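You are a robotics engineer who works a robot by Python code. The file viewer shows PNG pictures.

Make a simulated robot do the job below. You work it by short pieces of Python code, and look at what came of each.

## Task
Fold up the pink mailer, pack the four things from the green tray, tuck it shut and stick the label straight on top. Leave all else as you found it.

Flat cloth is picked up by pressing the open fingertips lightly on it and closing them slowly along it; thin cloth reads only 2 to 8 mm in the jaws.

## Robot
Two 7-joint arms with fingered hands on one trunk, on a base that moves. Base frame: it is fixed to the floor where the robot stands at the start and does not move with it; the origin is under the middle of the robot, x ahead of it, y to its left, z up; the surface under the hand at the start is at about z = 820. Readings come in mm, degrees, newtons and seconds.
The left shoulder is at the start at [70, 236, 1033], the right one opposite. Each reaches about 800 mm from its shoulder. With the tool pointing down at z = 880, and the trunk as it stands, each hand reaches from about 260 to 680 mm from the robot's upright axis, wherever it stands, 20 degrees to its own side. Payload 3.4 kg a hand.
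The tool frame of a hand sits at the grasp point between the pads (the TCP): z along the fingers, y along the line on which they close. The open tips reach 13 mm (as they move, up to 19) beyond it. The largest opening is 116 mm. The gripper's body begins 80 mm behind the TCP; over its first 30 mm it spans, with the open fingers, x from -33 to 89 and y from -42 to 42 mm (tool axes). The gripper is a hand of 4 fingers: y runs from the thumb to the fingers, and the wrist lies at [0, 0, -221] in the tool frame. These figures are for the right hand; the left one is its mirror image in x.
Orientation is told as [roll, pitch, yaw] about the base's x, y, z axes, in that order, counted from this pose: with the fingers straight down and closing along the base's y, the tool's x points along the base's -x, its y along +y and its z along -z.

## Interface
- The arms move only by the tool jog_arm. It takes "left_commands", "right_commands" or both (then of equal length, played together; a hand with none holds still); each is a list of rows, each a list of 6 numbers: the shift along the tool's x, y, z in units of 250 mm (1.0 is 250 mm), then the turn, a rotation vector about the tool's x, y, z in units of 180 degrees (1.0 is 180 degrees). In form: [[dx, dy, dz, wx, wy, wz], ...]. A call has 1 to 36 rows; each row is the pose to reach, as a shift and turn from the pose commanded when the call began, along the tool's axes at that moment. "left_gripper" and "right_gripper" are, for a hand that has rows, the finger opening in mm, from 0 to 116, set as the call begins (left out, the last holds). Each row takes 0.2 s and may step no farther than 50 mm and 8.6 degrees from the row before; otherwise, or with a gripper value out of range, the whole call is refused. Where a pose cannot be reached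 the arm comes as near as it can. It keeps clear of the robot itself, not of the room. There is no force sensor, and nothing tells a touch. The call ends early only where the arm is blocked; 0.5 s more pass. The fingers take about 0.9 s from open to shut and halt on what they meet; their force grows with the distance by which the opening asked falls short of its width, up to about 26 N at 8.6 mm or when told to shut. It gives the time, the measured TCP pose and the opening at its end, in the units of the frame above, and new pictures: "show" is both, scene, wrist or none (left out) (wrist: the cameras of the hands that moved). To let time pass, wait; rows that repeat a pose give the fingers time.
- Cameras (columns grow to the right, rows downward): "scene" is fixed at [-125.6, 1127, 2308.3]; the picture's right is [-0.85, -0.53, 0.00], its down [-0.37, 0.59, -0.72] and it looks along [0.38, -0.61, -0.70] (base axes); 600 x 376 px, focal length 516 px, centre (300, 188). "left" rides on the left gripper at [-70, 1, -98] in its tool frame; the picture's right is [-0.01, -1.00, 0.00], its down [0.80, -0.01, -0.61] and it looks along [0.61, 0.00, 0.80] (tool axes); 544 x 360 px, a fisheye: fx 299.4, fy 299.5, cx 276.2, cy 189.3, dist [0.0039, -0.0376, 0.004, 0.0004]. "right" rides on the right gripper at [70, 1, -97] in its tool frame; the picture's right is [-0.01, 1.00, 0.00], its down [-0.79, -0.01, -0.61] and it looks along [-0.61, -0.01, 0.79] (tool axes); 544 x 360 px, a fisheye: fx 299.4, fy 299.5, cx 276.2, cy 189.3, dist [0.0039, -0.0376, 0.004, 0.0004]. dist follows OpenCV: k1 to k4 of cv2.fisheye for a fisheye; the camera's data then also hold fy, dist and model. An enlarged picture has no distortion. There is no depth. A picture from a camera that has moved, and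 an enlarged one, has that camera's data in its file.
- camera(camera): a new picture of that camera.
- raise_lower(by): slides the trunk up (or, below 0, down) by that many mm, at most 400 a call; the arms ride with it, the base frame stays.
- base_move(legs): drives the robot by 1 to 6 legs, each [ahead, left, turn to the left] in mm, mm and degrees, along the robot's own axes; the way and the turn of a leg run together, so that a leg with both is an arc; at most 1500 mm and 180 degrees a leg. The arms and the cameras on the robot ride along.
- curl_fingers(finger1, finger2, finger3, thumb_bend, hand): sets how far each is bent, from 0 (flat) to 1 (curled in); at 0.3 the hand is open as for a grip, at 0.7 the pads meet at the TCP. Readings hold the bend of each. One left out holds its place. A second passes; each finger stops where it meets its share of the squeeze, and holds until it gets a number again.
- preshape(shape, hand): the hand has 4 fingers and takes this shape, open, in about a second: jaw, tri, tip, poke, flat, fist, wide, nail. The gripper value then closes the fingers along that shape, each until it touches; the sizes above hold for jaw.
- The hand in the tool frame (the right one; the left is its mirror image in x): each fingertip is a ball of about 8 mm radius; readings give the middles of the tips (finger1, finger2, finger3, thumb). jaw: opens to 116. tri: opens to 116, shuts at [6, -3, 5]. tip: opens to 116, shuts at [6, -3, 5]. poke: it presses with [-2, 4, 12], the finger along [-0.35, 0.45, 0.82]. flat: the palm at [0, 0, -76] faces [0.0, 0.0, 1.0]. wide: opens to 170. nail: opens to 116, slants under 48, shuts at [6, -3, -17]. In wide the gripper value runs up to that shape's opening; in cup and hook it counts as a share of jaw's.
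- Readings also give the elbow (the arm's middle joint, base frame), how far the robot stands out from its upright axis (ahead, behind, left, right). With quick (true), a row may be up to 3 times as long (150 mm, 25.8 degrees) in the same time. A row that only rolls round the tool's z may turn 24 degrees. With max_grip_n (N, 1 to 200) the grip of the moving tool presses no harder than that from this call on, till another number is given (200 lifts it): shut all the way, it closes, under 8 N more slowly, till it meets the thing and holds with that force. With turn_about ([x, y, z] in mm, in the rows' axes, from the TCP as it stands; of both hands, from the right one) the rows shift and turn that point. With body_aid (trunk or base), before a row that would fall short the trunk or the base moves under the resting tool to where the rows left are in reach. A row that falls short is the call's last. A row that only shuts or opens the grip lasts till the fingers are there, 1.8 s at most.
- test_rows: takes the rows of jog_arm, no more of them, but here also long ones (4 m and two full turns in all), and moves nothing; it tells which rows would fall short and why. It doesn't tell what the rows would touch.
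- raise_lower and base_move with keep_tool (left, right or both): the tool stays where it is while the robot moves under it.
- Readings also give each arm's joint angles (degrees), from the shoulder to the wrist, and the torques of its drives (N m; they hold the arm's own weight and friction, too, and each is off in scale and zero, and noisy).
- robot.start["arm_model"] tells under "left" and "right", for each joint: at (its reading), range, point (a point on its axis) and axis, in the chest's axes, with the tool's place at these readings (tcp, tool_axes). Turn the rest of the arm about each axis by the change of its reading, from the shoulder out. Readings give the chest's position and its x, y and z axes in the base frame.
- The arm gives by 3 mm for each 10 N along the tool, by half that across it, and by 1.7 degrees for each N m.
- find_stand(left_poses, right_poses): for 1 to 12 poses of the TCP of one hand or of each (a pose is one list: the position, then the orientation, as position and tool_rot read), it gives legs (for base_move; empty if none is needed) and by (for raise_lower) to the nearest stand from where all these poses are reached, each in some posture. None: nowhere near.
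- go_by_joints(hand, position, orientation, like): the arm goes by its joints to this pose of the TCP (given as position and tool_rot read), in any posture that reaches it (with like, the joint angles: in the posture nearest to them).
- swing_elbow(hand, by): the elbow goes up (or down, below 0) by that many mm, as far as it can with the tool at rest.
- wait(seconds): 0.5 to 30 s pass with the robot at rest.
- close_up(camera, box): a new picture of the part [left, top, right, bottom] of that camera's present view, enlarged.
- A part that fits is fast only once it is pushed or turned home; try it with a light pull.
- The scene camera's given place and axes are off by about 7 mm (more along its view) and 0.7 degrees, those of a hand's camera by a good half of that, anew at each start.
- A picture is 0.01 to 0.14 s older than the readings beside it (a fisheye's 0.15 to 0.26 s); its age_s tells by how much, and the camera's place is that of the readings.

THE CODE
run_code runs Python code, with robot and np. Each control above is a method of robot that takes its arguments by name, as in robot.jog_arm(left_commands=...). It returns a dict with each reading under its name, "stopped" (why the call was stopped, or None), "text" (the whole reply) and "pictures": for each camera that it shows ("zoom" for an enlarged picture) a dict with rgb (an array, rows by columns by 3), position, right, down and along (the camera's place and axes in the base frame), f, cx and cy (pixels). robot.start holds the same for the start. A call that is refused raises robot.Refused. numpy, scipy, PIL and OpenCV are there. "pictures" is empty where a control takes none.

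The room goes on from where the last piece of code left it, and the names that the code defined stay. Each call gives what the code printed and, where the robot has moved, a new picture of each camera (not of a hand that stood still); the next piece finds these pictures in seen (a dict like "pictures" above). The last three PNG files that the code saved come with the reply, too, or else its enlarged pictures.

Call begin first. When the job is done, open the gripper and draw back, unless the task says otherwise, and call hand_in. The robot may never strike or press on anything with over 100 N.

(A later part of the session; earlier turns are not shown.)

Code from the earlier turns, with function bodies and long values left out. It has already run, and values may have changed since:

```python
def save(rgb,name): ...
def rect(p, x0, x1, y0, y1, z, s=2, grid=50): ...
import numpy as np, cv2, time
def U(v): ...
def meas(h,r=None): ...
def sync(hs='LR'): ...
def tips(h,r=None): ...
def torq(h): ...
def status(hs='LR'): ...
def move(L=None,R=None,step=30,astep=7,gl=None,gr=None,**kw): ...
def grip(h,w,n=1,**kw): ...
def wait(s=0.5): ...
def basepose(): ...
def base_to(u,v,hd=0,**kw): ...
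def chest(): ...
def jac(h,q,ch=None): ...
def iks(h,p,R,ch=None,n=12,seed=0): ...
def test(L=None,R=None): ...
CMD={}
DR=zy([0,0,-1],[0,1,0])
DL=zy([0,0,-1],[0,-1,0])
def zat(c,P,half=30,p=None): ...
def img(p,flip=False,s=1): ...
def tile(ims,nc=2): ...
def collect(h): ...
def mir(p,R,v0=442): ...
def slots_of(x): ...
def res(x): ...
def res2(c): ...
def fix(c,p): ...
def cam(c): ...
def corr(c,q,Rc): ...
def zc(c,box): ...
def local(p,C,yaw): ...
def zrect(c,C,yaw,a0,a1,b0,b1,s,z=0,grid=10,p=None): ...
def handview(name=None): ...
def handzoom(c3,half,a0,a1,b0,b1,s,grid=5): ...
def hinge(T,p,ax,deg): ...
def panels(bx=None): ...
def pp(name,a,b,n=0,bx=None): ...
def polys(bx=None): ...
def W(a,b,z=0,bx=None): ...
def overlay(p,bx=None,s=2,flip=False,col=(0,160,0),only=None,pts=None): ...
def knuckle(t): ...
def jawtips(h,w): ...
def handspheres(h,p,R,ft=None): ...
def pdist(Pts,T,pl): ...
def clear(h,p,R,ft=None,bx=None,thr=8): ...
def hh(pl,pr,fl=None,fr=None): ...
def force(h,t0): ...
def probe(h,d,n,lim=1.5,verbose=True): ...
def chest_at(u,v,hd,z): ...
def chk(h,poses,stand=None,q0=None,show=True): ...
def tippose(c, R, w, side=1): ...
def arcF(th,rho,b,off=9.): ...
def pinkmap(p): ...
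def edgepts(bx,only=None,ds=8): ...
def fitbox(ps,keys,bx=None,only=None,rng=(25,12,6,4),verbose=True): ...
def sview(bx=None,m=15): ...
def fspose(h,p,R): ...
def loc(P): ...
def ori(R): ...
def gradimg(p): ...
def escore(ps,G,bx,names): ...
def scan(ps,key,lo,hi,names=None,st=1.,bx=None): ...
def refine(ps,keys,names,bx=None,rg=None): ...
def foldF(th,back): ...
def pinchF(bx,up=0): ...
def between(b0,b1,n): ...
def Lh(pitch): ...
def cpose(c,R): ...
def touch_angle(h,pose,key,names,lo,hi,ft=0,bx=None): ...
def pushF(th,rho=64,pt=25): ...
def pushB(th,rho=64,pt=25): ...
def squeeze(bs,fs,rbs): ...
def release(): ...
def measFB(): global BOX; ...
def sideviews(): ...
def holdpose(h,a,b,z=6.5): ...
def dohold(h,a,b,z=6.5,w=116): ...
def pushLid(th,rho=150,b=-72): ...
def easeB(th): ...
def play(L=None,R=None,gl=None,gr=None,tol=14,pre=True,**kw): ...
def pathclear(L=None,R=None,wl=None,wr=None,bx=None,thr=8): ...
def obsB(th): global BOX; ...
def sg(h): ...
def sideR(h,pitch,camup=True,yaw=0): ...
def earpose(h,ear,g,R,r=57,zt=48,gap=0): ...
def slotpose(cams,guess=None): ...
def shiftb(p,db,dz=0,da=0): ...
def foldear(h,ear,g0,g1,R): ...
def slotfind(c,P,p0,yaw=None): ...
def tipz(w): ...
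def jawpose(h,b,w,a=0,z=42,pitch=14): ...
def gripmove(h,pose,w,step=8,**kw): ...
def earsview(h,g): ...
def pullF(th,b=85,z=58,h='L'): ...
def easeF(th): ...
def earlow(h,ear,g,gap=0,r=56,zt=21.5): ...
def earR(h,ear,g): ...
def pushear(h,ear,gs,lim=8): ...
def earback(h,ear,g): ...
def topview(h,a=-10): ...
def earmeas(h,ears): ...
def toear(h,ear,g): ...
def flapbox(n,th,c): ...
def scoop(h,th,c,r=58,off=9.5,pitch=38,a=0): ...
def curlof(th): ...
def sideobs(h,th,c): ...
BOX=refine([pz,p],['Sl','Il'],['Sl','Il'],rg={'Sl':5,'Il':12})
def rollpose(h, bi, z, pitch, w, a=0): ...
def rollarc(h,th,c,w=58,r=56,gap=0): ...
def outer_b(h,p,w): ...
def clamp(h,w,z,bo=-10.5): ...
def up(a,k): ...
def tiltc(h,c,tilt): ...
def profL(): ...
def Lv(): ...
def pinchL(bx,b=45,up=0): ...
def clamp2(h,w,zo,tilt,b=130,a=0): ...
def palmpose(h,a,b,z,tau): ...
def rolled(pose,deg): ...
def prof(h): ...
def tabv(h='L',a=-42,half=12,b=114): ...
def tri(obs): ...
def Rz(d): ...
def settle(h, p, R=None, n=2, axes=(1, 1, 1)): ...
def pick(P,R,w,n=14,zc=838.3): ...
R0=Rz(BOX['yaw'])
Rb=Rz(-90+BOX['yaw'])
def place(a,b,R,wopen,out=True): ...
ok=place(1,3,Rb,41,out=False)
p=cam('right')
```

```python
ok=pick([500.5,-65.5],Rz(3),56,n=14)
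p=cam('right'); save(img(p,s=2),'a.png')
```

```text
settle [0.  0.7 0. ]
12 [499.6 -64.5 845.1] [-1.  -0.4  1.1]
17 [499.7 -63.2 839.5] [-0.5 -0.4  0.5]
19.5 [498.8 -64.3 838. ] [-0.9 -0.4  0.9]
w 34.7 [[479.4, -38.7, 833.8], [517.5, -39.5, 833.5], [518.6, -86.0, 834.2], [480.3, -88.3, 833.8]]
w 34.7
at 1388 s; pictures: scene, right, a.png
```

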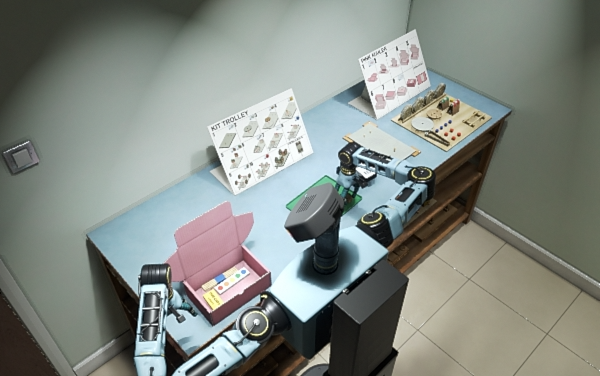

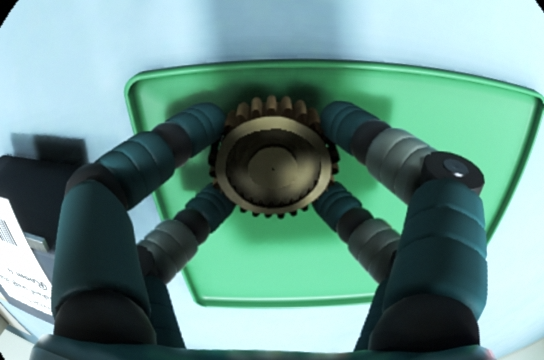

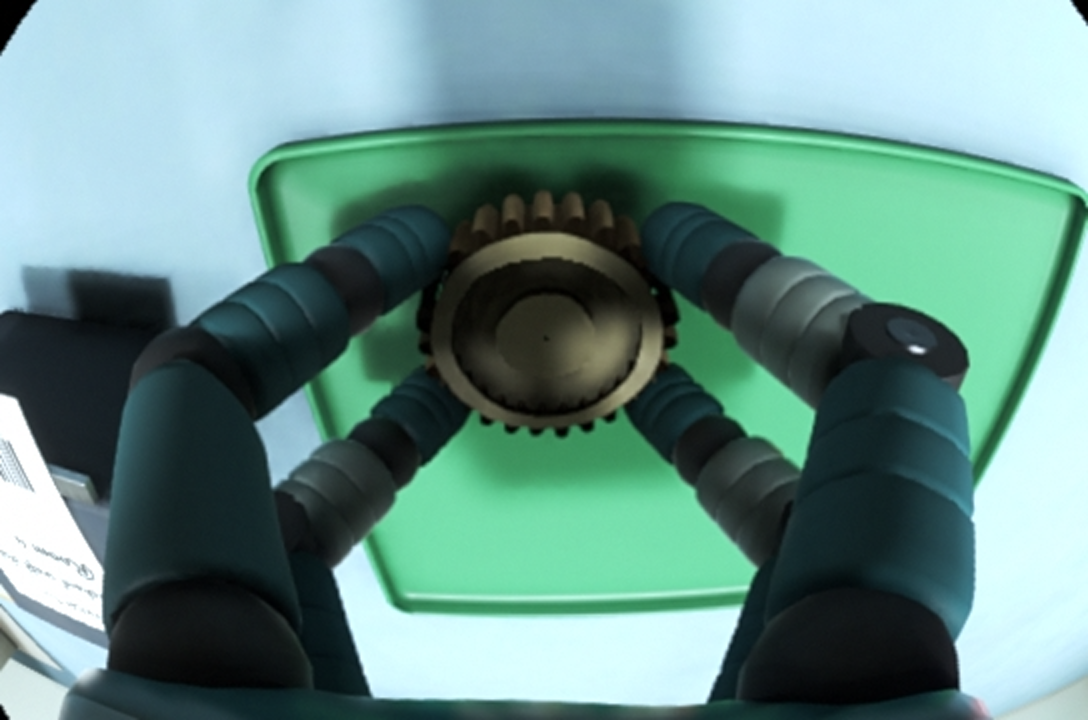

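```python
ok=place(-27,-25,R0,52)
move(R=(W(-10,0,135),R0),gr=116,step=15); wait(0.5)
p=cam('right'); save(rect(local(p,W(0,0,0),BOX['yaw']),-80,80,-120,120,14,3,20),'b.png')
```

```text
clear ['base-tip0 2', 'table-tip0 4']
pathclear n 46 {} hands (146, 'tip1', 'dist0', 45)
[-2.   1.5 -2.3]
19 [-28.  -24.3  22.3] [-0.6  0.1  0.4]
23 [-28.4 -25.5  17. ] [-0.4  0.2  0.4]
at 1411 s; pictures: scene, right, b.png
```

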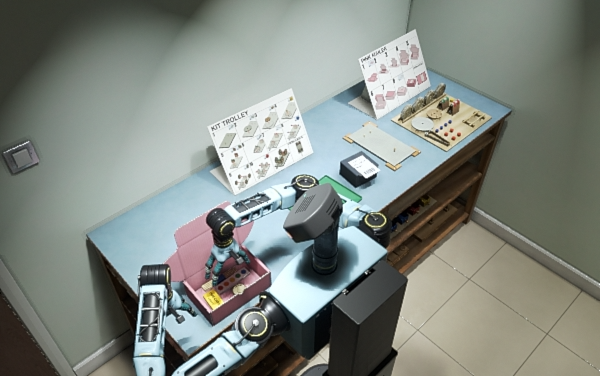

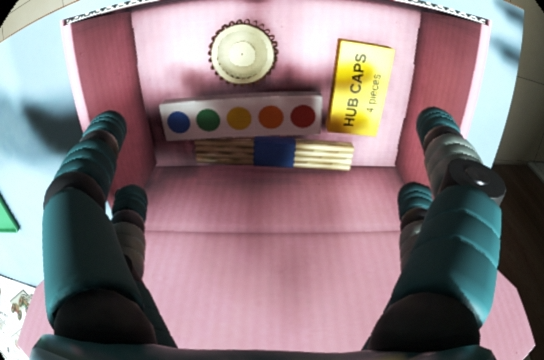

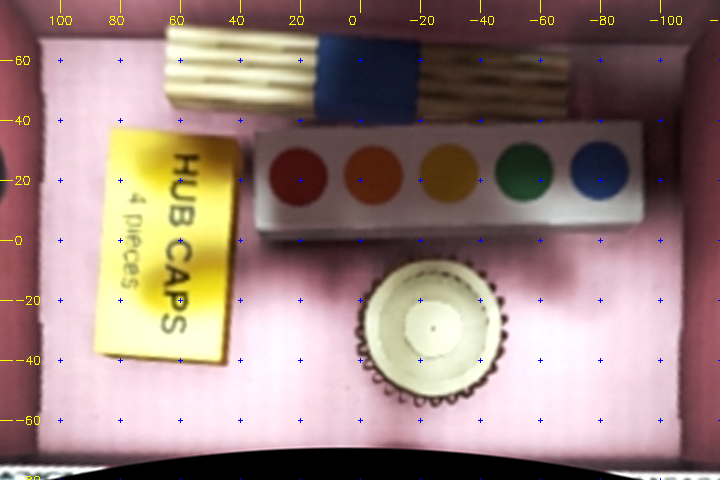

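```python
Rt=Rz(1.4)
move(R=[(W(-10,-130,140),R0),(np.array([480,220,960.]),DR),(np.array([545,75,900.]),Rt)],gr=0,step=28)
move(R=(np.array([545,78,855.]),Rt),step=10); wait(); print(settle('R',[545,78,855]).round(1)); t0=torq('R'); c=CMD['R'][0].copy()
move(R=(c-[0,0,16],None),step=4); wait(0.5); print(meas('R')[0].round(1),force('R',t0).round(1))
move(R=(c+[-2,28,-16],None),step=3); wait(0.5); print(meas('R')[0].round(1),force('R',t0).round(1))
move(R=[(c+[-2,20,-15],None),(c+[0,15,20],None)],step=6); move(R=(np.array([520,10,975.]),DR),gr=116,step=25); wait()
p=cam('right'); save(rect(p,440,700,-160,160,826,3,50),'a.png')
```

```text
[-0.2 -0.8 -0.5]
[545.9  77.4 839.3] [ 0.2 -0.1 -0.8]
[543.5 104.3 840. ] [ 0.4  1.  -0.9]
at 1429 s; pictures: scene, right, a.png
```

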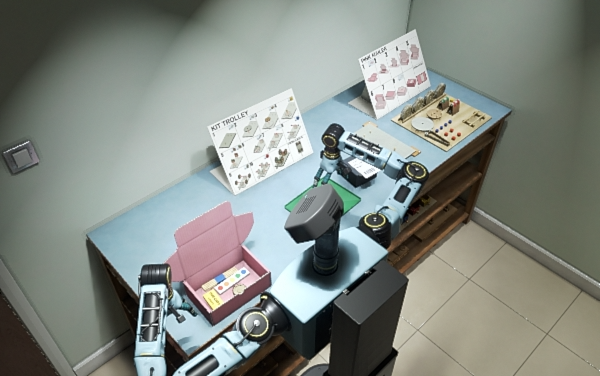

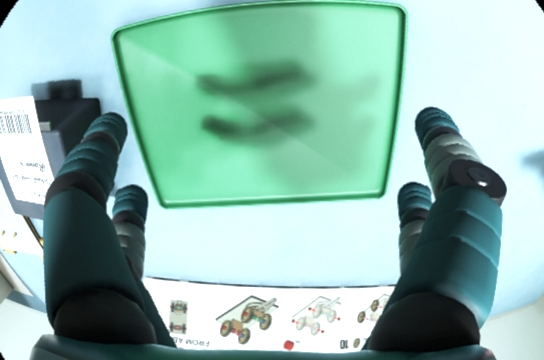

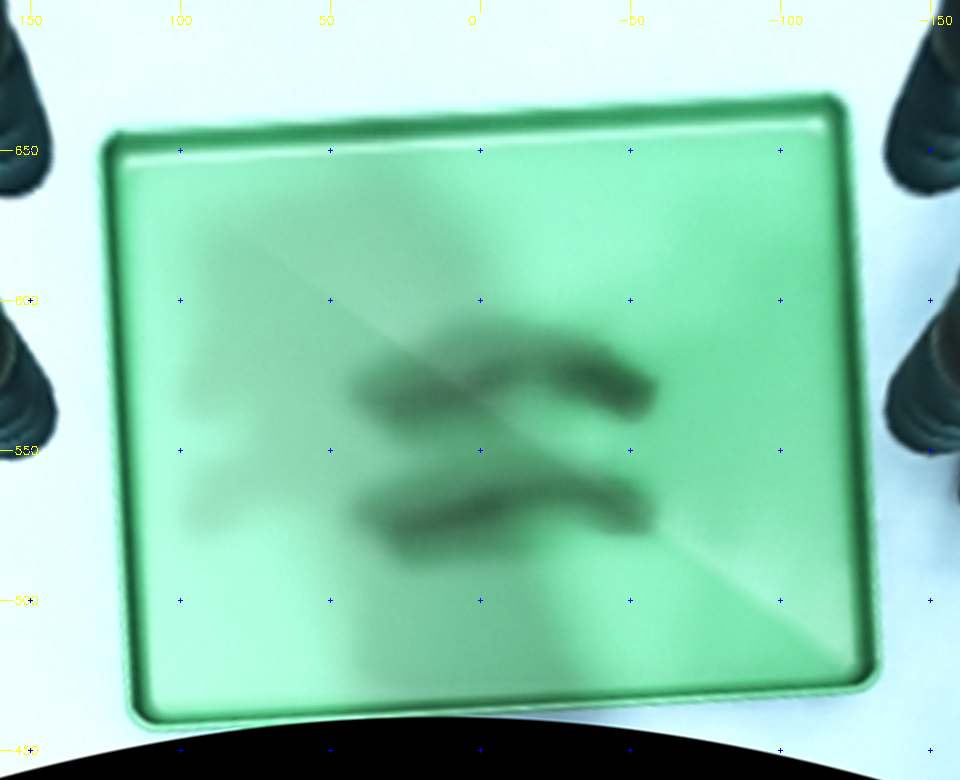

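```python
move(R=(np.array([420,200,1010.]),DR),L=(np.array([410,690,1010.]),DL),step=28)
base_to(85,523,0); print(basepose(),chest()[0]); status()
bx0=dict(BOX,u=0,v=0,yaw=0,F=0,B=0,lid=0,dl=0,dr=0,tuck=0); P=polys(bx0)
for k in ['lid','tuck','dl','B']: print(k,(np.array(P[k])[:,:2]-[158,0]).round(1).tolist())
move(R=(W(-70,-150,200),ori(DR)),L=(W(-70,150,200),ori(DL)),step=28); wait()
p=cam('right'); pl=cam('left'); pz=sview(BOX)
b4=fitbox([pz,p,pl],['u','v','yaw','B','lid'],BOX,only=['dr','dl','tuck','lid','Sr','Sl','Ml','Mr'],rng=(8,5,4))
save(overlay(p,b4,s=2),'b.png');  save(overlay(pz,b4,s=2),'a.png'); save(overlay(pl,b4,s=2),'c.png')
```

```text
(np.float64(86.66147752736939), np.float64(518.9773485546101), np.float64(0.1999999999999993)) [  88.63667118  520.86112403 1146.6       ]
L p [ 405.5  783.  1010.9] err [0. 0. 0.] aerr 0.0 z [-0. -0. -1.] y [-0.02 -1.    0.  ] w 116.0 q [ 108.   80.  -89.  138.  106. -100.  -31.]
R p [ 416.7  288.  1011. ] err [0. 0. 0.] aerr 0.0 z [-0.  0. -1.] y [0.02 1.   0.  ] w 115.5 q [  84.   72.  -64.  136.  103. -105.  -24.]
lid [[0.0, -110.0], [150.0, -110.0], [150.0, 110.0], [0.0, 110.0]]
tuck [[150.0, -105.0], [205.0, -105.0], [219.0, -99.0], [225.0, -85.0], [225.0, 85.0], [219.0, 99.0], [205.0, 105.0], [150.0, 105.0]]
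dl [[3.0, 110.0], [4.0, 121.0], [10.0, 134.0], [22.0, 150.0], [42.0, 167.0], [66.0, 182.0], [118.0, 182.0], [143.0, 110.0]]
B [[-81.5, -118.0], [0.0, -118.0], [0.0, 118.0], [-81.5, 118.0]]
fit {'u': 488.77, 'v': 523.6, 'yaw': -1.64, 'B': 88.4, 'lid': -3.79} n 310 med 0.75 inl 0.80
at 1435 s; pictures: scene, right, left, b.png, a.png, c.png
```

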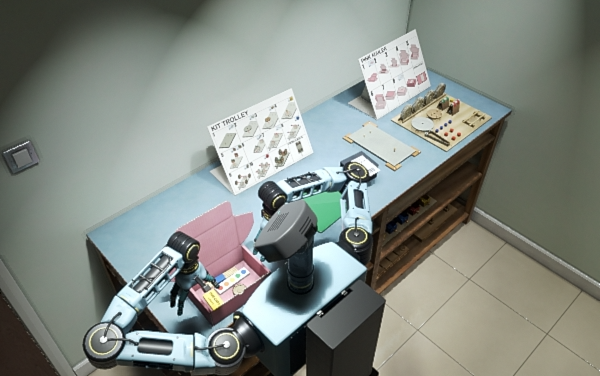

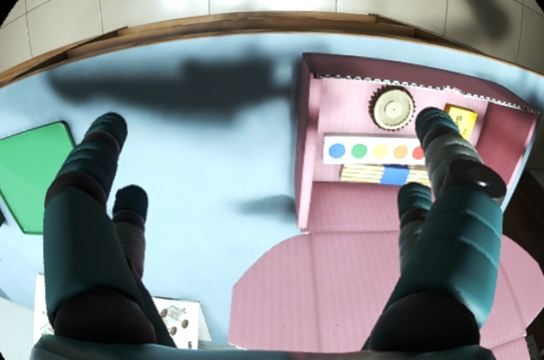

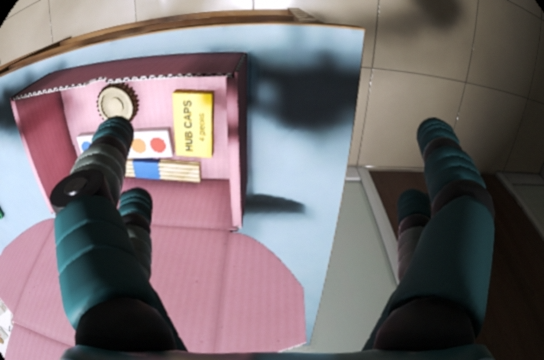

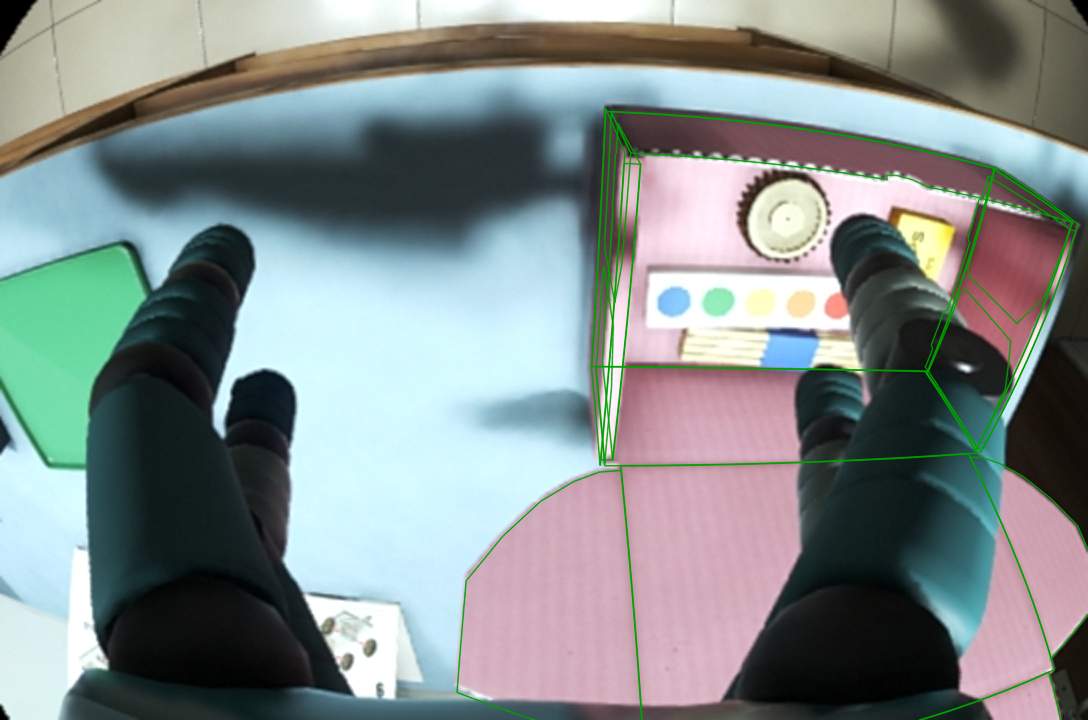

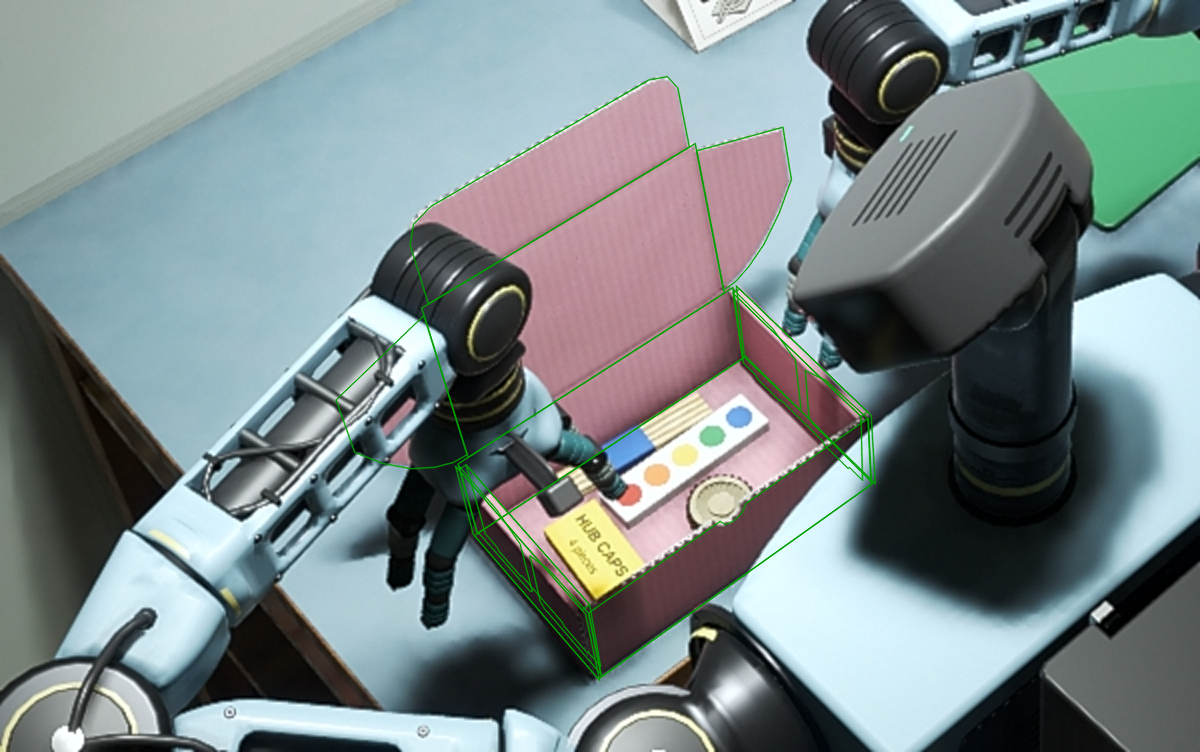

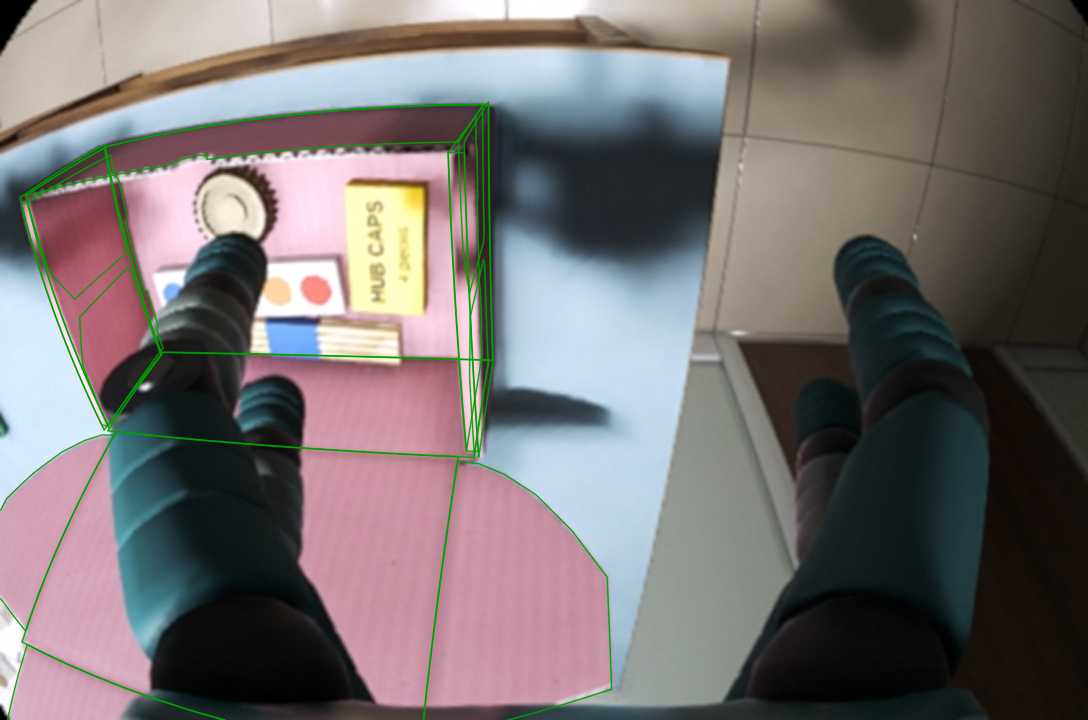

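```python
BOX.update(u=489.0,v=524.0,yaw=-1.6,B=87.5,lid=-2.8,dl=0,dr=0,tuck=0)
def lidframe(bx=None):
    bx=bx or BOX; o=pp('lid',158,0,0,bx); es=U(pp('lid',258,0,0,bx)-o); eb=U(pp('lid',158,100,0,bx)-o); en=U(pp('lid',158,0,10,bx)-o)  # en: toward the inside
    return o,es,eb,en
o,es,eb,en=lidframe(); print(loc(o),es,eb,en)
def flappinch(h,phi,s=100,d=44,tilt=15,up=0,bx=None):
    o,es,eb,en=lidframe(bx); g=sg(h); f=np.radians(phi); ed=g*eb*np.cos(f)+en*np.sin(f); t=np.radians(tilt)
    z=-es*np.cos(t)-ed*np.sin(t); camdir=ed*np.cos(t)-es*np.sin(t); x=camdir*(1 if h=='R' else -1)
    R=np.stack([x,np.cross(z,x),z],1); return cpose(o+es*(s+up)+g*110*eb+ed*d,R)
for phi in (0,30,60,92):
    bx=dict(BOX,dl=phi,dr=phi)
    print(phi,[clear(h,*flappinch(h,phi),0,bx=bx,thr=12) for h in 'LR'],hh(flappinch('L',phi),flappinch('R',phi),0,0)[0])
print([clear(h,*flappinch(h,0),36,thr=12) for h in 'LR'],[clear(h,*flappinch(h,58),50,bx=dict(BOX,dl=58,dr=58),thr=12) for h in 'LR'])
for h in 'LR': chk(h,[flappinch(h,40,up=70),flappinch(h,0,up=70),flappinch(h,0),flappinch(h,45),flappinch(h,92)])
```

```text
[80.05498007  0.         82.22243006] [ 0.09233457 -0.00257914  0.9957247 ] [0.02792164 0.99961012 0.        ] [-0.99533648  0.02780227  0.09237059]
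0 [['dl-tip1 -1'], ['dr-tip3 -1']] 255
30 [['dl-tip1 -1'], ['dr-tip1 -1']] 226
60 [['dl-tip0 -1'], ['dr-tip3 -1']] 173
92 [['dl-tip0 -1'], ['dr-tip3 -1']] 103
[[], []] [[], []]
L [ 560.  667. 1079.] e 0 0 q [108.  46. -87.  99. 108. -92. -86.] mar 23 d 418 wrist/chest [457. 188. 144.] elb [ 353.  935. 1218.]
L [ 590.  677. 1076.] e 0 0 q [ 103.   40.  -84.   81.  113.  -99. -135.] mar 16 d 477 wrist/chest [523. 209. 139.] elb [ 377.  909. 1206.]
L [ 583.  677. 1007.] e 0 0 q [  93.   43.  -83.   88.  107.  -93. -135.] mar 22 d 455 wrist/chest [517. 210.  69.] elb [ 372.  924. 1169.]
L [ 551.  664. 1010.] e 0 0 q [ 98.  50. -87. 108.  99. -86. -78.] mar 29 d 387 wrist/chest [444. 182.  75.] elb [ 350.  947. 1183.]
L [ 537.  631. 1011.] e 0 0 q [107.  39. -95. 111.  95. -88. -19.] mar 27 d 375 wrist/chest [412. 107.  78.] elb [ 374.  908. 1218.]
R [ 552.  377. 1079.] e 0 0 q [108.  48. -86. 102. 108. -92. -80.] mar 23 d 407 wrist/chest [ 445. -189.  144.] elb [ 353.  102. 1216.]
R [ 581.  366. 1076.] e 0 0 q [ 103.   42.  -84.   85.  113.  -98. -130.] mar 17 d 464 wrist/chest [ 510. -215.  138.] elb [ 373.  122. 1204.]
R [ 574.  366. 1007.] e 0 0 q [  94.   46.  -83.   92.  107.  -91. -129.] mar 24 d 442 wrist/chest [ 503. -215.   69.] elb [ 368.  109. 1168.]
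R [ 543.  380. 1010.] e 0 0 q [ 99.  51. -87. 111.  99. -85. -72.] mar 30 d 376 wrist/chest [ 432. -183.   75.] elb [ 351.   91. 1183.]
R [ 531.  414. 1011.] e 0 0 q [108.  39. -96. 112.  96. -88. -13.] mar 27 d 370 wrist/chest [ 405. -106.   78.] elb [ 378.  135. 1221.]
at 1435 s; pictures: none, as the robot has not moved
```

```python
wl=[flappinch('L',70,up=70,d=70),flappinch('L',35,up=70,d=55),flappinch('L',0,up=70)]; wr=[flappinch('R',70,up=70,d=70),flappinch('R',35,up=70,d=55),flappinch('R',0,up=70)]
pathclear(L=wl,R=wr,wl=40,wr=40)
move(L=wl,R=wr,gl=40,gr=40,step=20,astep=8,max_grip_n=200)
move(L=flappinch('L',0),R=flappinch('R',0),step=10); wait(); status()
o,es,eb,en=lidframe()
for h in 'LR': print(h,[(round((t-o)@es,1),round((t-o)@eb,1),round((t-o)@en,1)) for t in tips(h)])
p=cam('right'); pl=cam('left'); pz=sview(BOX)
save(overlay(p,BOX,s=1.5),'b.png');  save(overlay(pz,BOX,s=2),'a.png'); save(overlay(pl,BOX,s=1.5),'c.png')
```

```text
pathclear n 22 {} hands (152, 'dist1', 'dist1', 7)
L p [ 586.3  680.4 1005.8] err [ 3.3  3.7 -0.8] aerr 0.6 z [-0.09 -0.26 -0.96] y [-1.    0.03  0.08] w 39.1 q [  92.   44.  -82.   89.  106.  -92. -133.]
R p [ 571.   371.7 1006.2] err [-3.4  5.5 -0.4] aerr 0.3 z [-0.09  0.26 -0.96] y [-0.99  0.03  0.1 ] w 39.1 q [  82.   44.  -67.   94.   99.  -99. -128.]
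L [(np.float64(95.4), np.float64(175.9), np.float64(24.9)), (np.float64(103.8), np.float64(139.1), np.float64(25.0)), (np.float64(106.1), np.float64(139.2), np.float64(-30.3)), (np.float64(95.3), np.float64(176.5), np.float64(-31.0))]
R [(np.float64(94.8), np.float64(-166.8), np.float64(31.7)), (np.float64(104.1), np.float64(-130.6), np.float64(31.3)), (np.float64(104.0), np.float64(-131.0), np.float64(-24.3)), (np.float64(93.8), np.float64(-165.9), np.float64(-23.9))]
at 1441 s; pictures: scene, right, left, b.png, a.png, c.png
```

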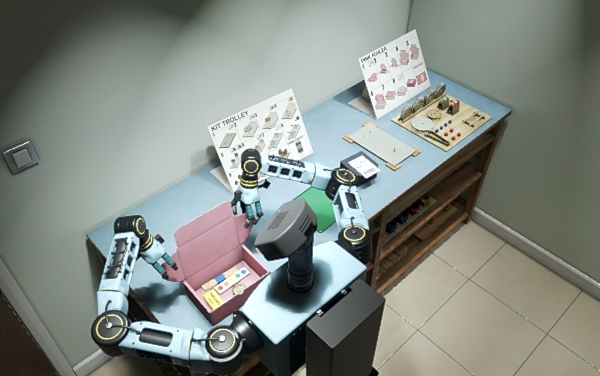

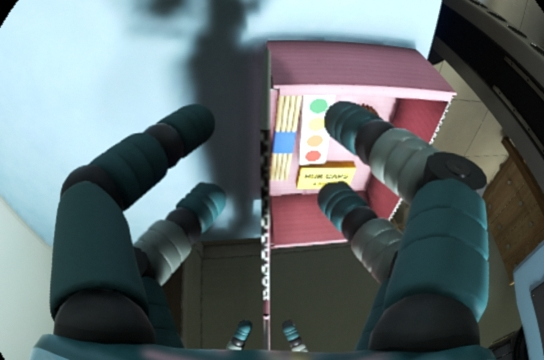

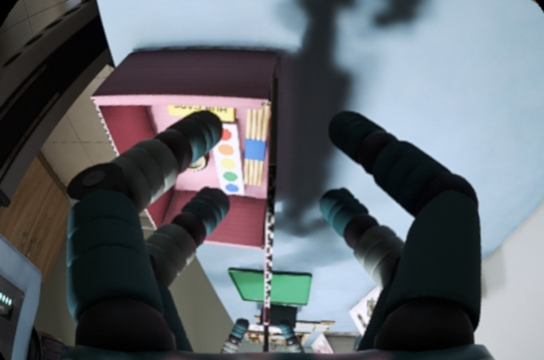

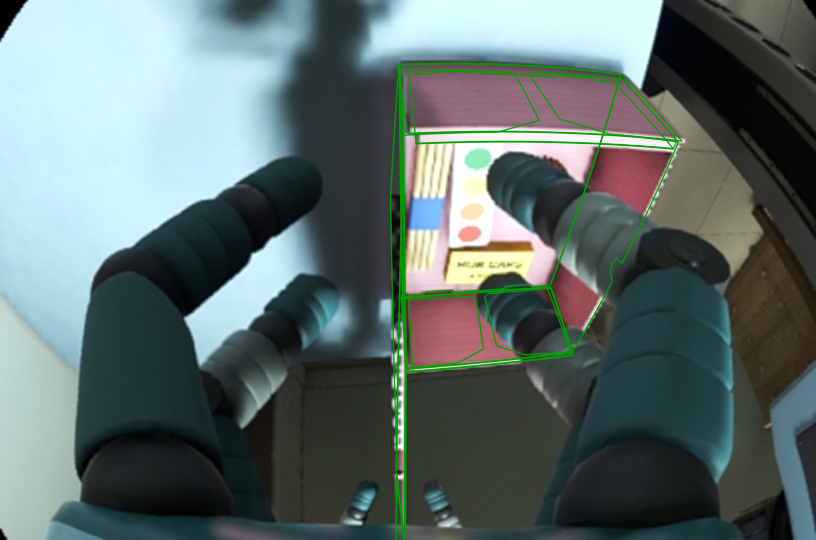

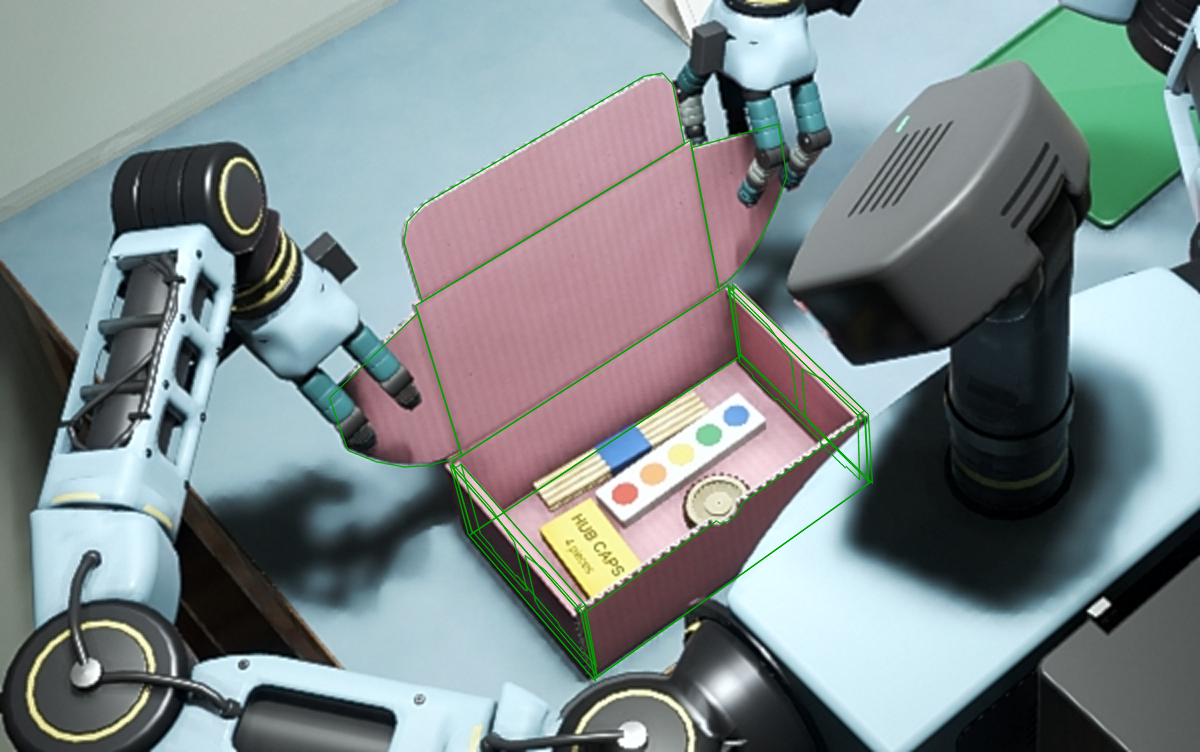

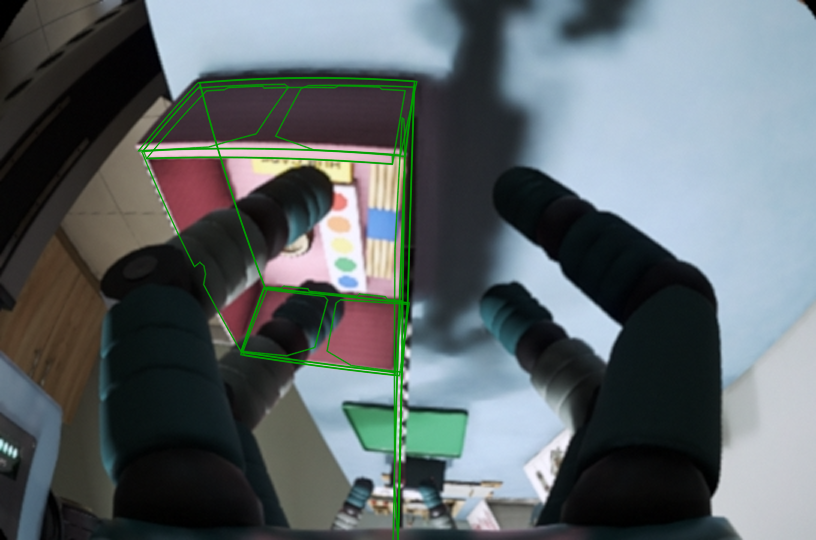

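```python
def trim(L=None,R=None):
    hs=('L' if L is not None else '')+('R' if R is not None else ''); sync(hs); move(L=L,R=R,step=4); wait(0.5)
    print('trim',[(h,(meas(h)[0]-CMD[h][0]).round(1)) for h in hs])
trim(flappinch('L',0),flappinch('R',0))
move(L=flappinch('L',0),R=flappinch('R',0),gl=0,gr=0); wait(1.0); status()
tL,tR=torq('L'),torq('R')
for a0,a1 in [(0,20),(20,45)]:
    ph=np.linspace(a0,a1,6)[1:]
    move(L=[flappinch('L',f) for f in ph],R=[flappinch('R',f) for f in ph],step=8,astep=5); print(a1,force('L',tL).round(1),force('R',tR).round(1))
wait(); status(); bx=dict(BOX,dl=45,dr=45); pz=sview(bx); save(overlay(pz,bx,s=2),'a.png')
```

```text
trim [('L', array([1.5, 0.7, 0.8])), ('R', array([ 2.6,  0.2, -0. ]))]
L p [ 584.6  676.9 1007.2] err [1.5 0.2 0.6] aerr 0.2 z [-0.09 -0.26 -0.96] y [-1.    0.03  0.09] w 0.0 q [  92.   44.  -82.   90.  106.  -93. -132.]
R p [ 576.3  366.3 1006.7] err [1.9 0.1 0.1] aerr 0.3 z [-0.08  0.26 -0.96] y [-0.99  0.03  0.1 ] w 0.0 q [  82.   44.  -67.   93.   99.  -99. -129.]
20 [ 0.6 -5.  -1.9] [ 0.5  2.7 -0.5]
45 [ 1.5 -2.2 -3.5] [ 1.6  1.2 -3.2]
L p [ 550.7  666.  1010. ] err [-0.   1.6  0.4] aerr 0.3 z [ 0.09 -0.18 -0.98] y [-0.72 -0.69  0.06] w 0.0 q [ 96.  49. -84. 108.  98. -88. -75.]
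R p [ 544.4  378.5 1010.1] err [ 1.6 -1.9  0.5] aerr 0.4 z [ 0.1   0.19 -0.98] y [-0.69  0.72  0.07] w 0.0 q [ 83.  50. -69. 112.  92. -94. -73.]
at 1450 s; pictures: scene, right, left, a.png
```

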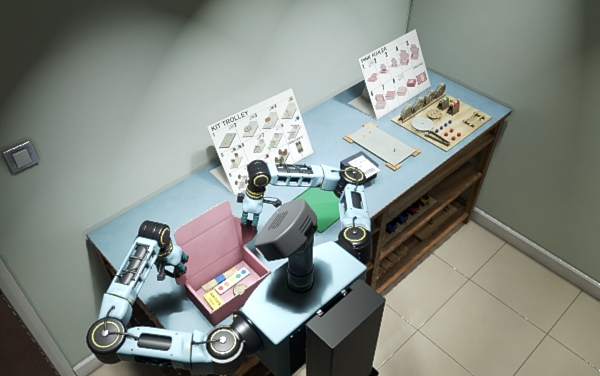

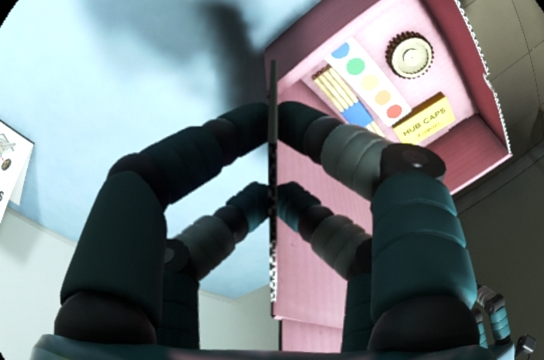

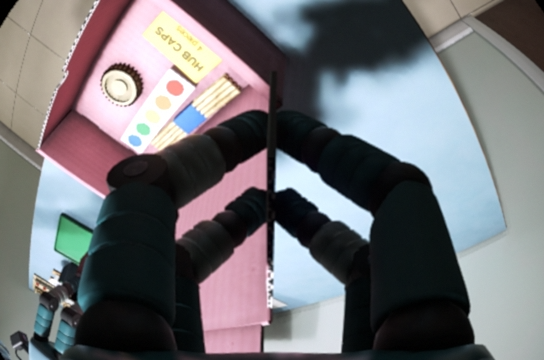

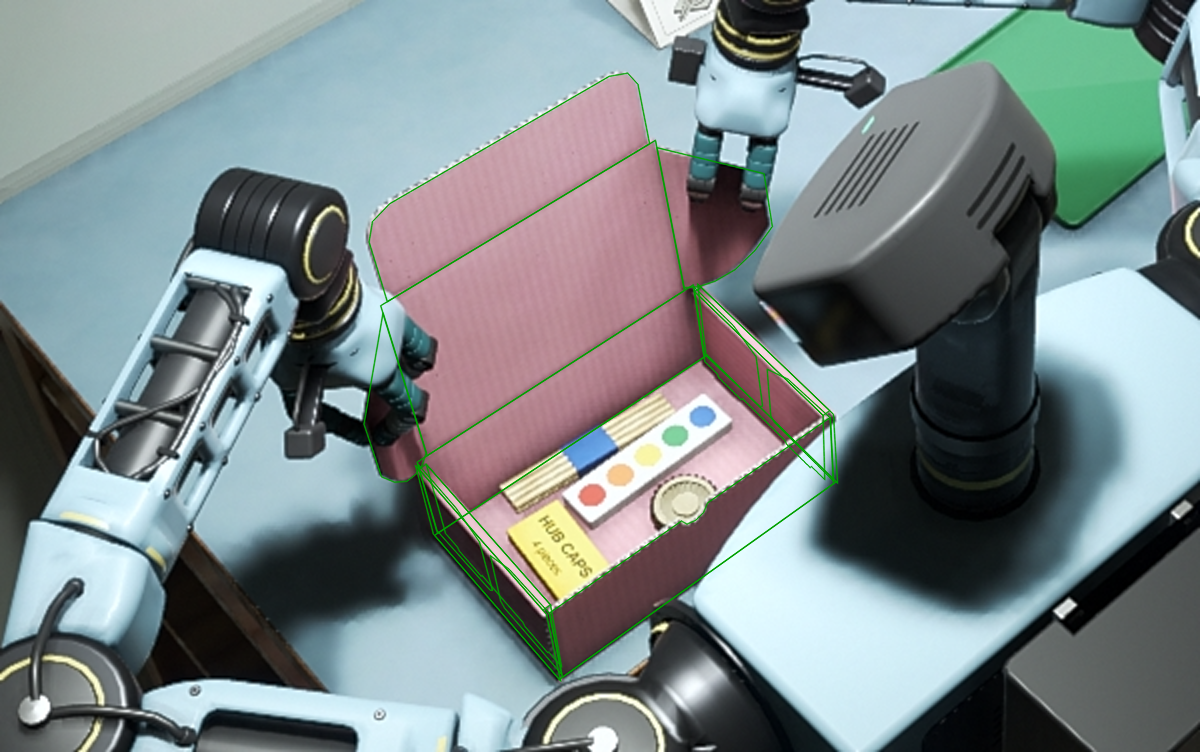

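```python
for a0,a1 in [(45,70),(70,90)]:
    ph=np.linspace(a0,a1,6)[1:]
    move(L=[flappinch('L',f) for f in ph],R=[flappinch('R',f) for f in ph],step=8,astep=5); print(a1,force('L',tL).round(1),force('R',tR).round(1))
wait(); status(); bx=dict(BOX,dl=90,dr=90); pz=sview(bx); save(overlay(pz,bx,s=2),'a.png')
ph=np.linspace(90,60,7)[1:]
move(L=[flappinch('L',f) for f in ph],R=[flappinch('R',f) for f in ph],step=8,astep=5)
move(L=flappinch('L',60),R=flappinch('R',60),gl=44,gr=44); wait(1.0)
p=cam('right'); pl=cam('left'); bx=dict(BOX,dl=58,dr=58); pz=sview(bx)
print(scan([pz,p],'dr',40,80,bx=bx),scan([pz,pl],'dl',40,80,bx=bx)); save(overlay(pz,bx,s=2),'b.png')
```

```text
70 [ 1.6 -5.2 -3.6] [ 2.2  3.5 -3. ]
90 [ 2.6 -6.7 -4.7] [ 1.6  3.3 -4.4]
L p [ 537.6  631.7 1009.7] err [ 0.9 -1.  -1.1] aerr 0.6 z [ 0.17  0.   -0.99] y [-0.03 -1.   -0.01] w 0.0 q [100.  39. -89. 112.  91. -92. -18.]
R p [ 529.8  411.1 1012.2] err [-0.7 -1.7  1.4] aerr 0.8 z [ 0.18  0.   -0.98] y [0.03 1.   0.01] w 0.0 q [  86.   40.  -73.  115.   83. -102.  -17.]
scan dr 59.0 peak 16.0 med 8.9
scan dl 58.0 peak 19.2 med 11.1
59.0 58.0
at 1457 s; pictures: scene, right, left, a.png, b.png
```

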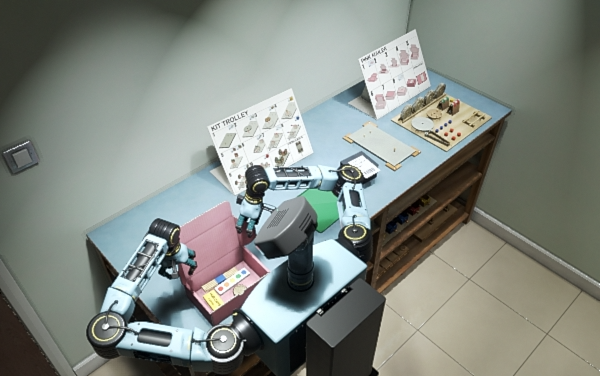

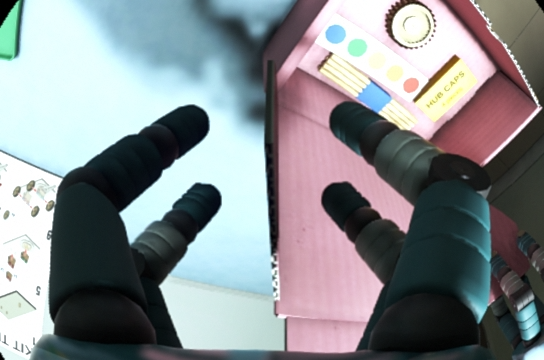

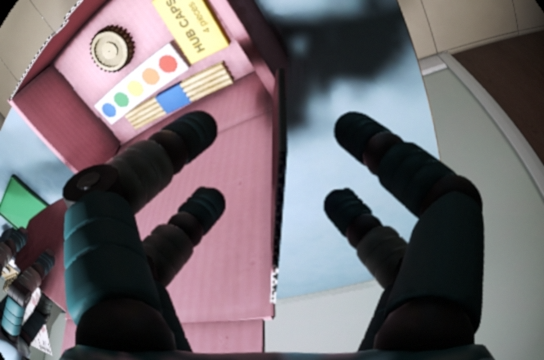

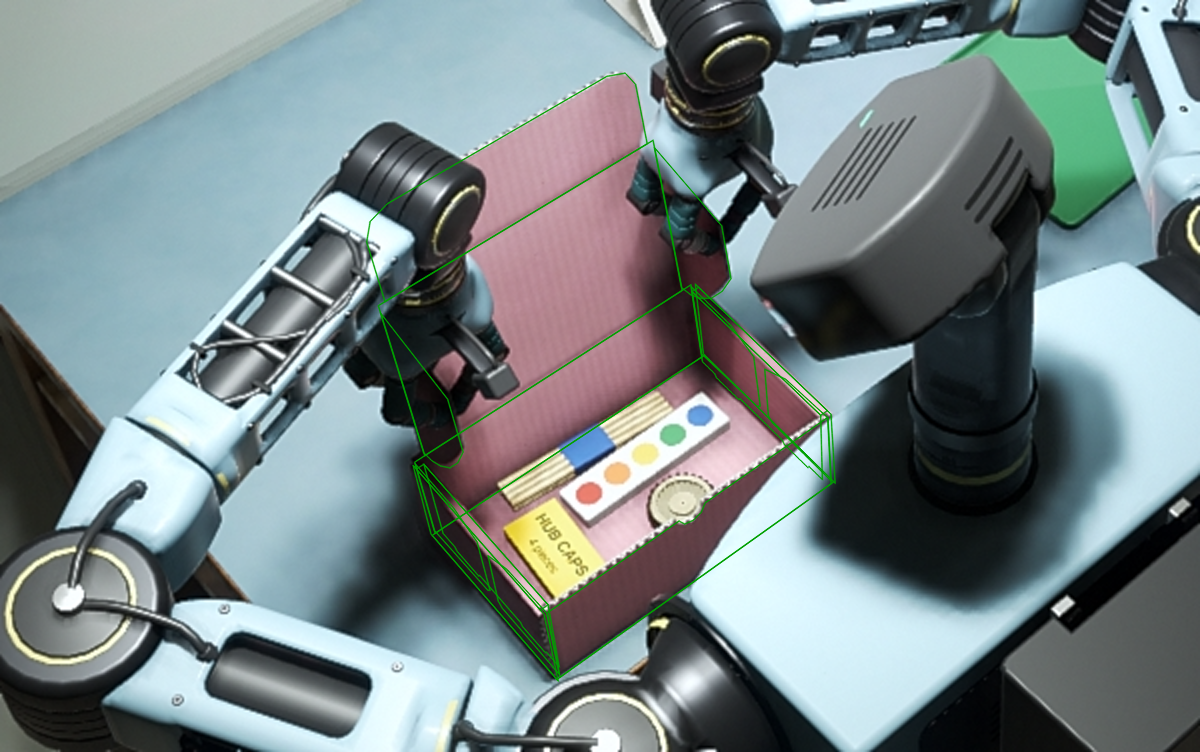

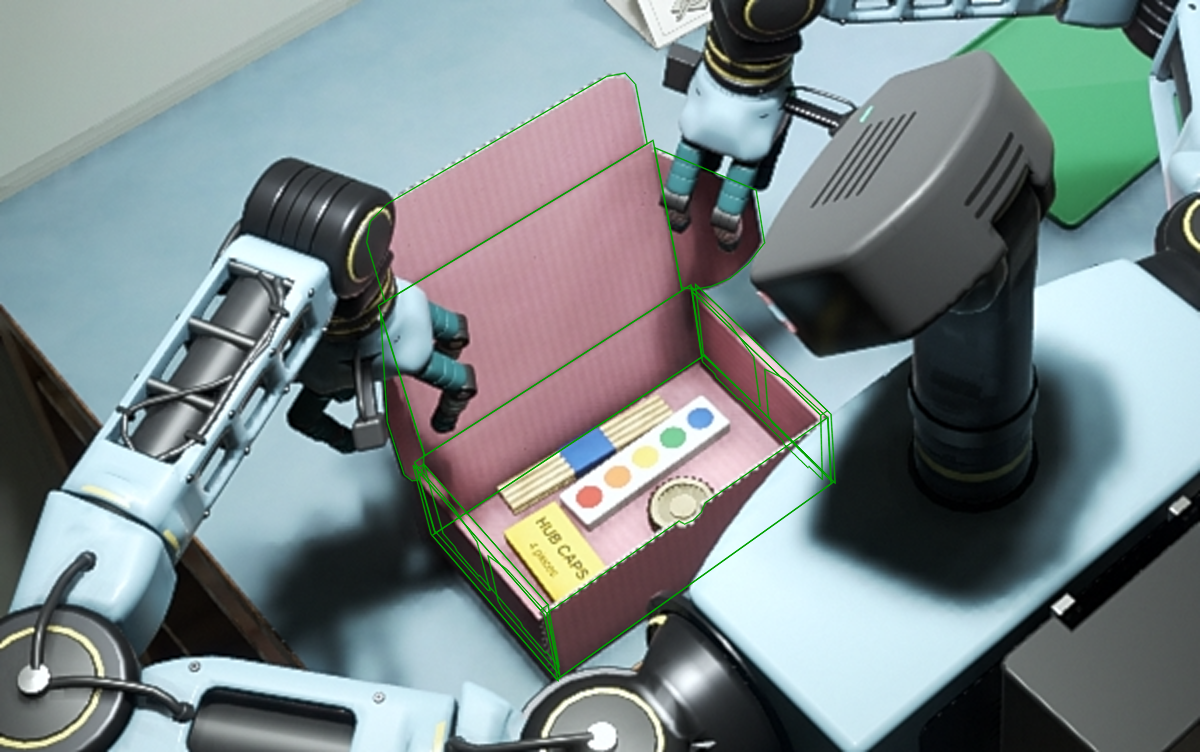

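```python
BOX.update(dl=58,dr=59)
move(L=flappinch('L',60,up=75,d=55),R=flappinch('R',60,up=75,d=55),step=15)
def lidbx(al,**k): return dict(BOX,lid=180-BOX['B']-al,**k)
def tuckpinch(al,th,ga,t=52,back=0):
    bx=lidbx(al,tuck=th); o,es,eb,en=lidframe(bx); f=np.radians(th); et=es*np.cos(f)+en*np.sin(f); g=np.radians(th-ga); ax=es*np.cos(g)+en*np.sin(g)
    z=-ax; x=-eb; R=np.stack([x,np.cross(z,x),z],1); return cpose(o+150*es+t*et+ax*back,R)
TS=[(95.3,0,-15),(90,6,-12),(88,15,-8),(87,25,-3),(87,40,4),(87,55,11),(88,70,18),(90,85,24),(92,103,30)]
for al,th,ga in TS:
    qq=tuckpinch(al,th,ga); print(th,loc(qq[0]).round(),clear('R',*qq,0,bx=lidbx(al,tuck=th),thr=8),hh(holdpose('L',-50,117.5,95),qq,0,0)[0],clear('L',*holdpose('L',-50,117.5,96),0,bx=lidbx(al,tuck=th),thr=8))
for st in [(25,560,0,1240)]:
    chk('R',[tuckpinch(95.3,0,-15,back=50)]+[tuckpinch(*t) for t in TS[::2]]+[tuckpinch(93,70,18,back=50)],st); chk('L',[holdpose('L',-50,117.5,150),holdpose('L',-50,117.5,90)],st)
```

```text
0 [ 98.   0. 288.] ['tuck-tip1 -1'] 80 ['F-tip0 4', 'eFl-tip3 4', 'Sl-tip2 1', 'Ml-tip0 1', 'Il-tip0 1']
6 [ 73.   0. 289.] ['tuck-tip3 -1'] 59 ['F-tip0 4', 'eFl-tip3 4', 'Sl-tip2 1', 'Ml-tip0 1', 'Il-tip0 1']
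15 [ 58.  -0. 286.] ['tuck-tip3 -1'] 48 ['F-tip0 4', 'eFl-tip3 4', 'Sl-tip2 1', 'Ml-tip0 1', 'Il-tip0 1']
25 [ 45.   0. 282.] ['tuck-tip2 -1'] 39 ['F-tip0 4', 'eFl-tip3 4', 'Sl-tip2 1', 'Ml-tip0 1', 'Il-tip0 1']
40 [ 34.   0. 274.] ['tuck-tip2 -1'] 31 ['F-tip0 4', 'eFl-tip3 4', 'Sl-tip2 1', 'Ml-tip0 1', 'Il-tip0 1']
55 [ 24.   0. 263.] ['tuck-tip2 -1'] 30 ['F-tip0 4', 'eFl-tip3 4', 'Sl-tip2 1', 'Ml-tip0 1', 'Il-tip0 1']
70 [ 21.  -0. 251.] ['tuck-tip2 -1'] 30 ['F-tip0 4', 'eFl-tip3 4', 'Sl-tip2 1', 'Ml-tip0 1', 'Il-tip0 1']
85 [ 24.   0. 239.] ['tuck-tip3 -2'] 30 ['F-tip0 4', 'eFl-tip3 4', 'Sl-tip2 1', 'Ml-tip0 1', 'Il-tip0 1']
103 [ 30.   0. 224.] ['tuck-tip2 -2'] 36 ['F-tip0 4', 'eFl-tip3 4', 'Sl-tip2 1', 'Ml-tip0 1', 'Il-tip0 1']
R [ 578.  522. 1158.] e 0 0 q [ 108.   13.  -92.   68.   98.  -93. -123.] mar 22 d 510 wrist/chest [516. -37. 136.] elb [ 352.  289. 1324.]
R [ 587.  521. 1108.] e 0 0 q [ 102.   14.  -93.   70.   93.  -89. -122.] mar 26 d 506 wrist/chest [525. -38.  87.] elb [ 359.  286. 1297.]
R [ 546.  522. 1106.] e 0 0 q [ 106.   23.  -96.   99.   80.  -83. -102.] mar 32 d 419 wrist/chest [428. -35.  67.] elb [ 346.  240. 1309.]
R [ 523.  523. 1094.] e 0 0 q [ 106.   26. -100.  116.   62.  -83.  -85.] mar 28 d 356 wrist/chest [358. -33.  26.] elb [ 342.  227. 1305.]
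R [ 510.  523. 1071.] e 0 0 q [ 100.   24. -106.  125.   39.  -90.  -72.] mar 19 d 318 wrist/chest [306. -32. -39.] elb [ 350.  234. 1279.]
R [ 519.  523. 1044.] e 0 0 q [ 70.  26. -98. 124.  -5. -99. -83.] mar 16 d 324 wrist/chest [ 284.  -31. -124.] elb [ 333.  227. 1147.]
R [ 488.  524. 1108.] e 0 0 q [ 109.   25. -103.  127.   54.  -89.  -73.] mar 17 d 308 wrist/chest [296. -31.  14.] elb [ 340.  232. 1319.]
L [442. 643. 970.] e 0 0 q [ 88.  34. -96. 108.  86. -83. -17.] mar 32 d 384 wrist/chest [417.  83. -49.] elb [ 334.  925. 1228.]
L [442. 643. 910.] e 0 0 q [ 77.  33. -95. 105.  76. -81. -18.] mar 34 d 397 wrist/chest [ 417.   83. -109.] elb [ 330.  921. 1184.]
at 1459 s; pictures: scene, right, left
```

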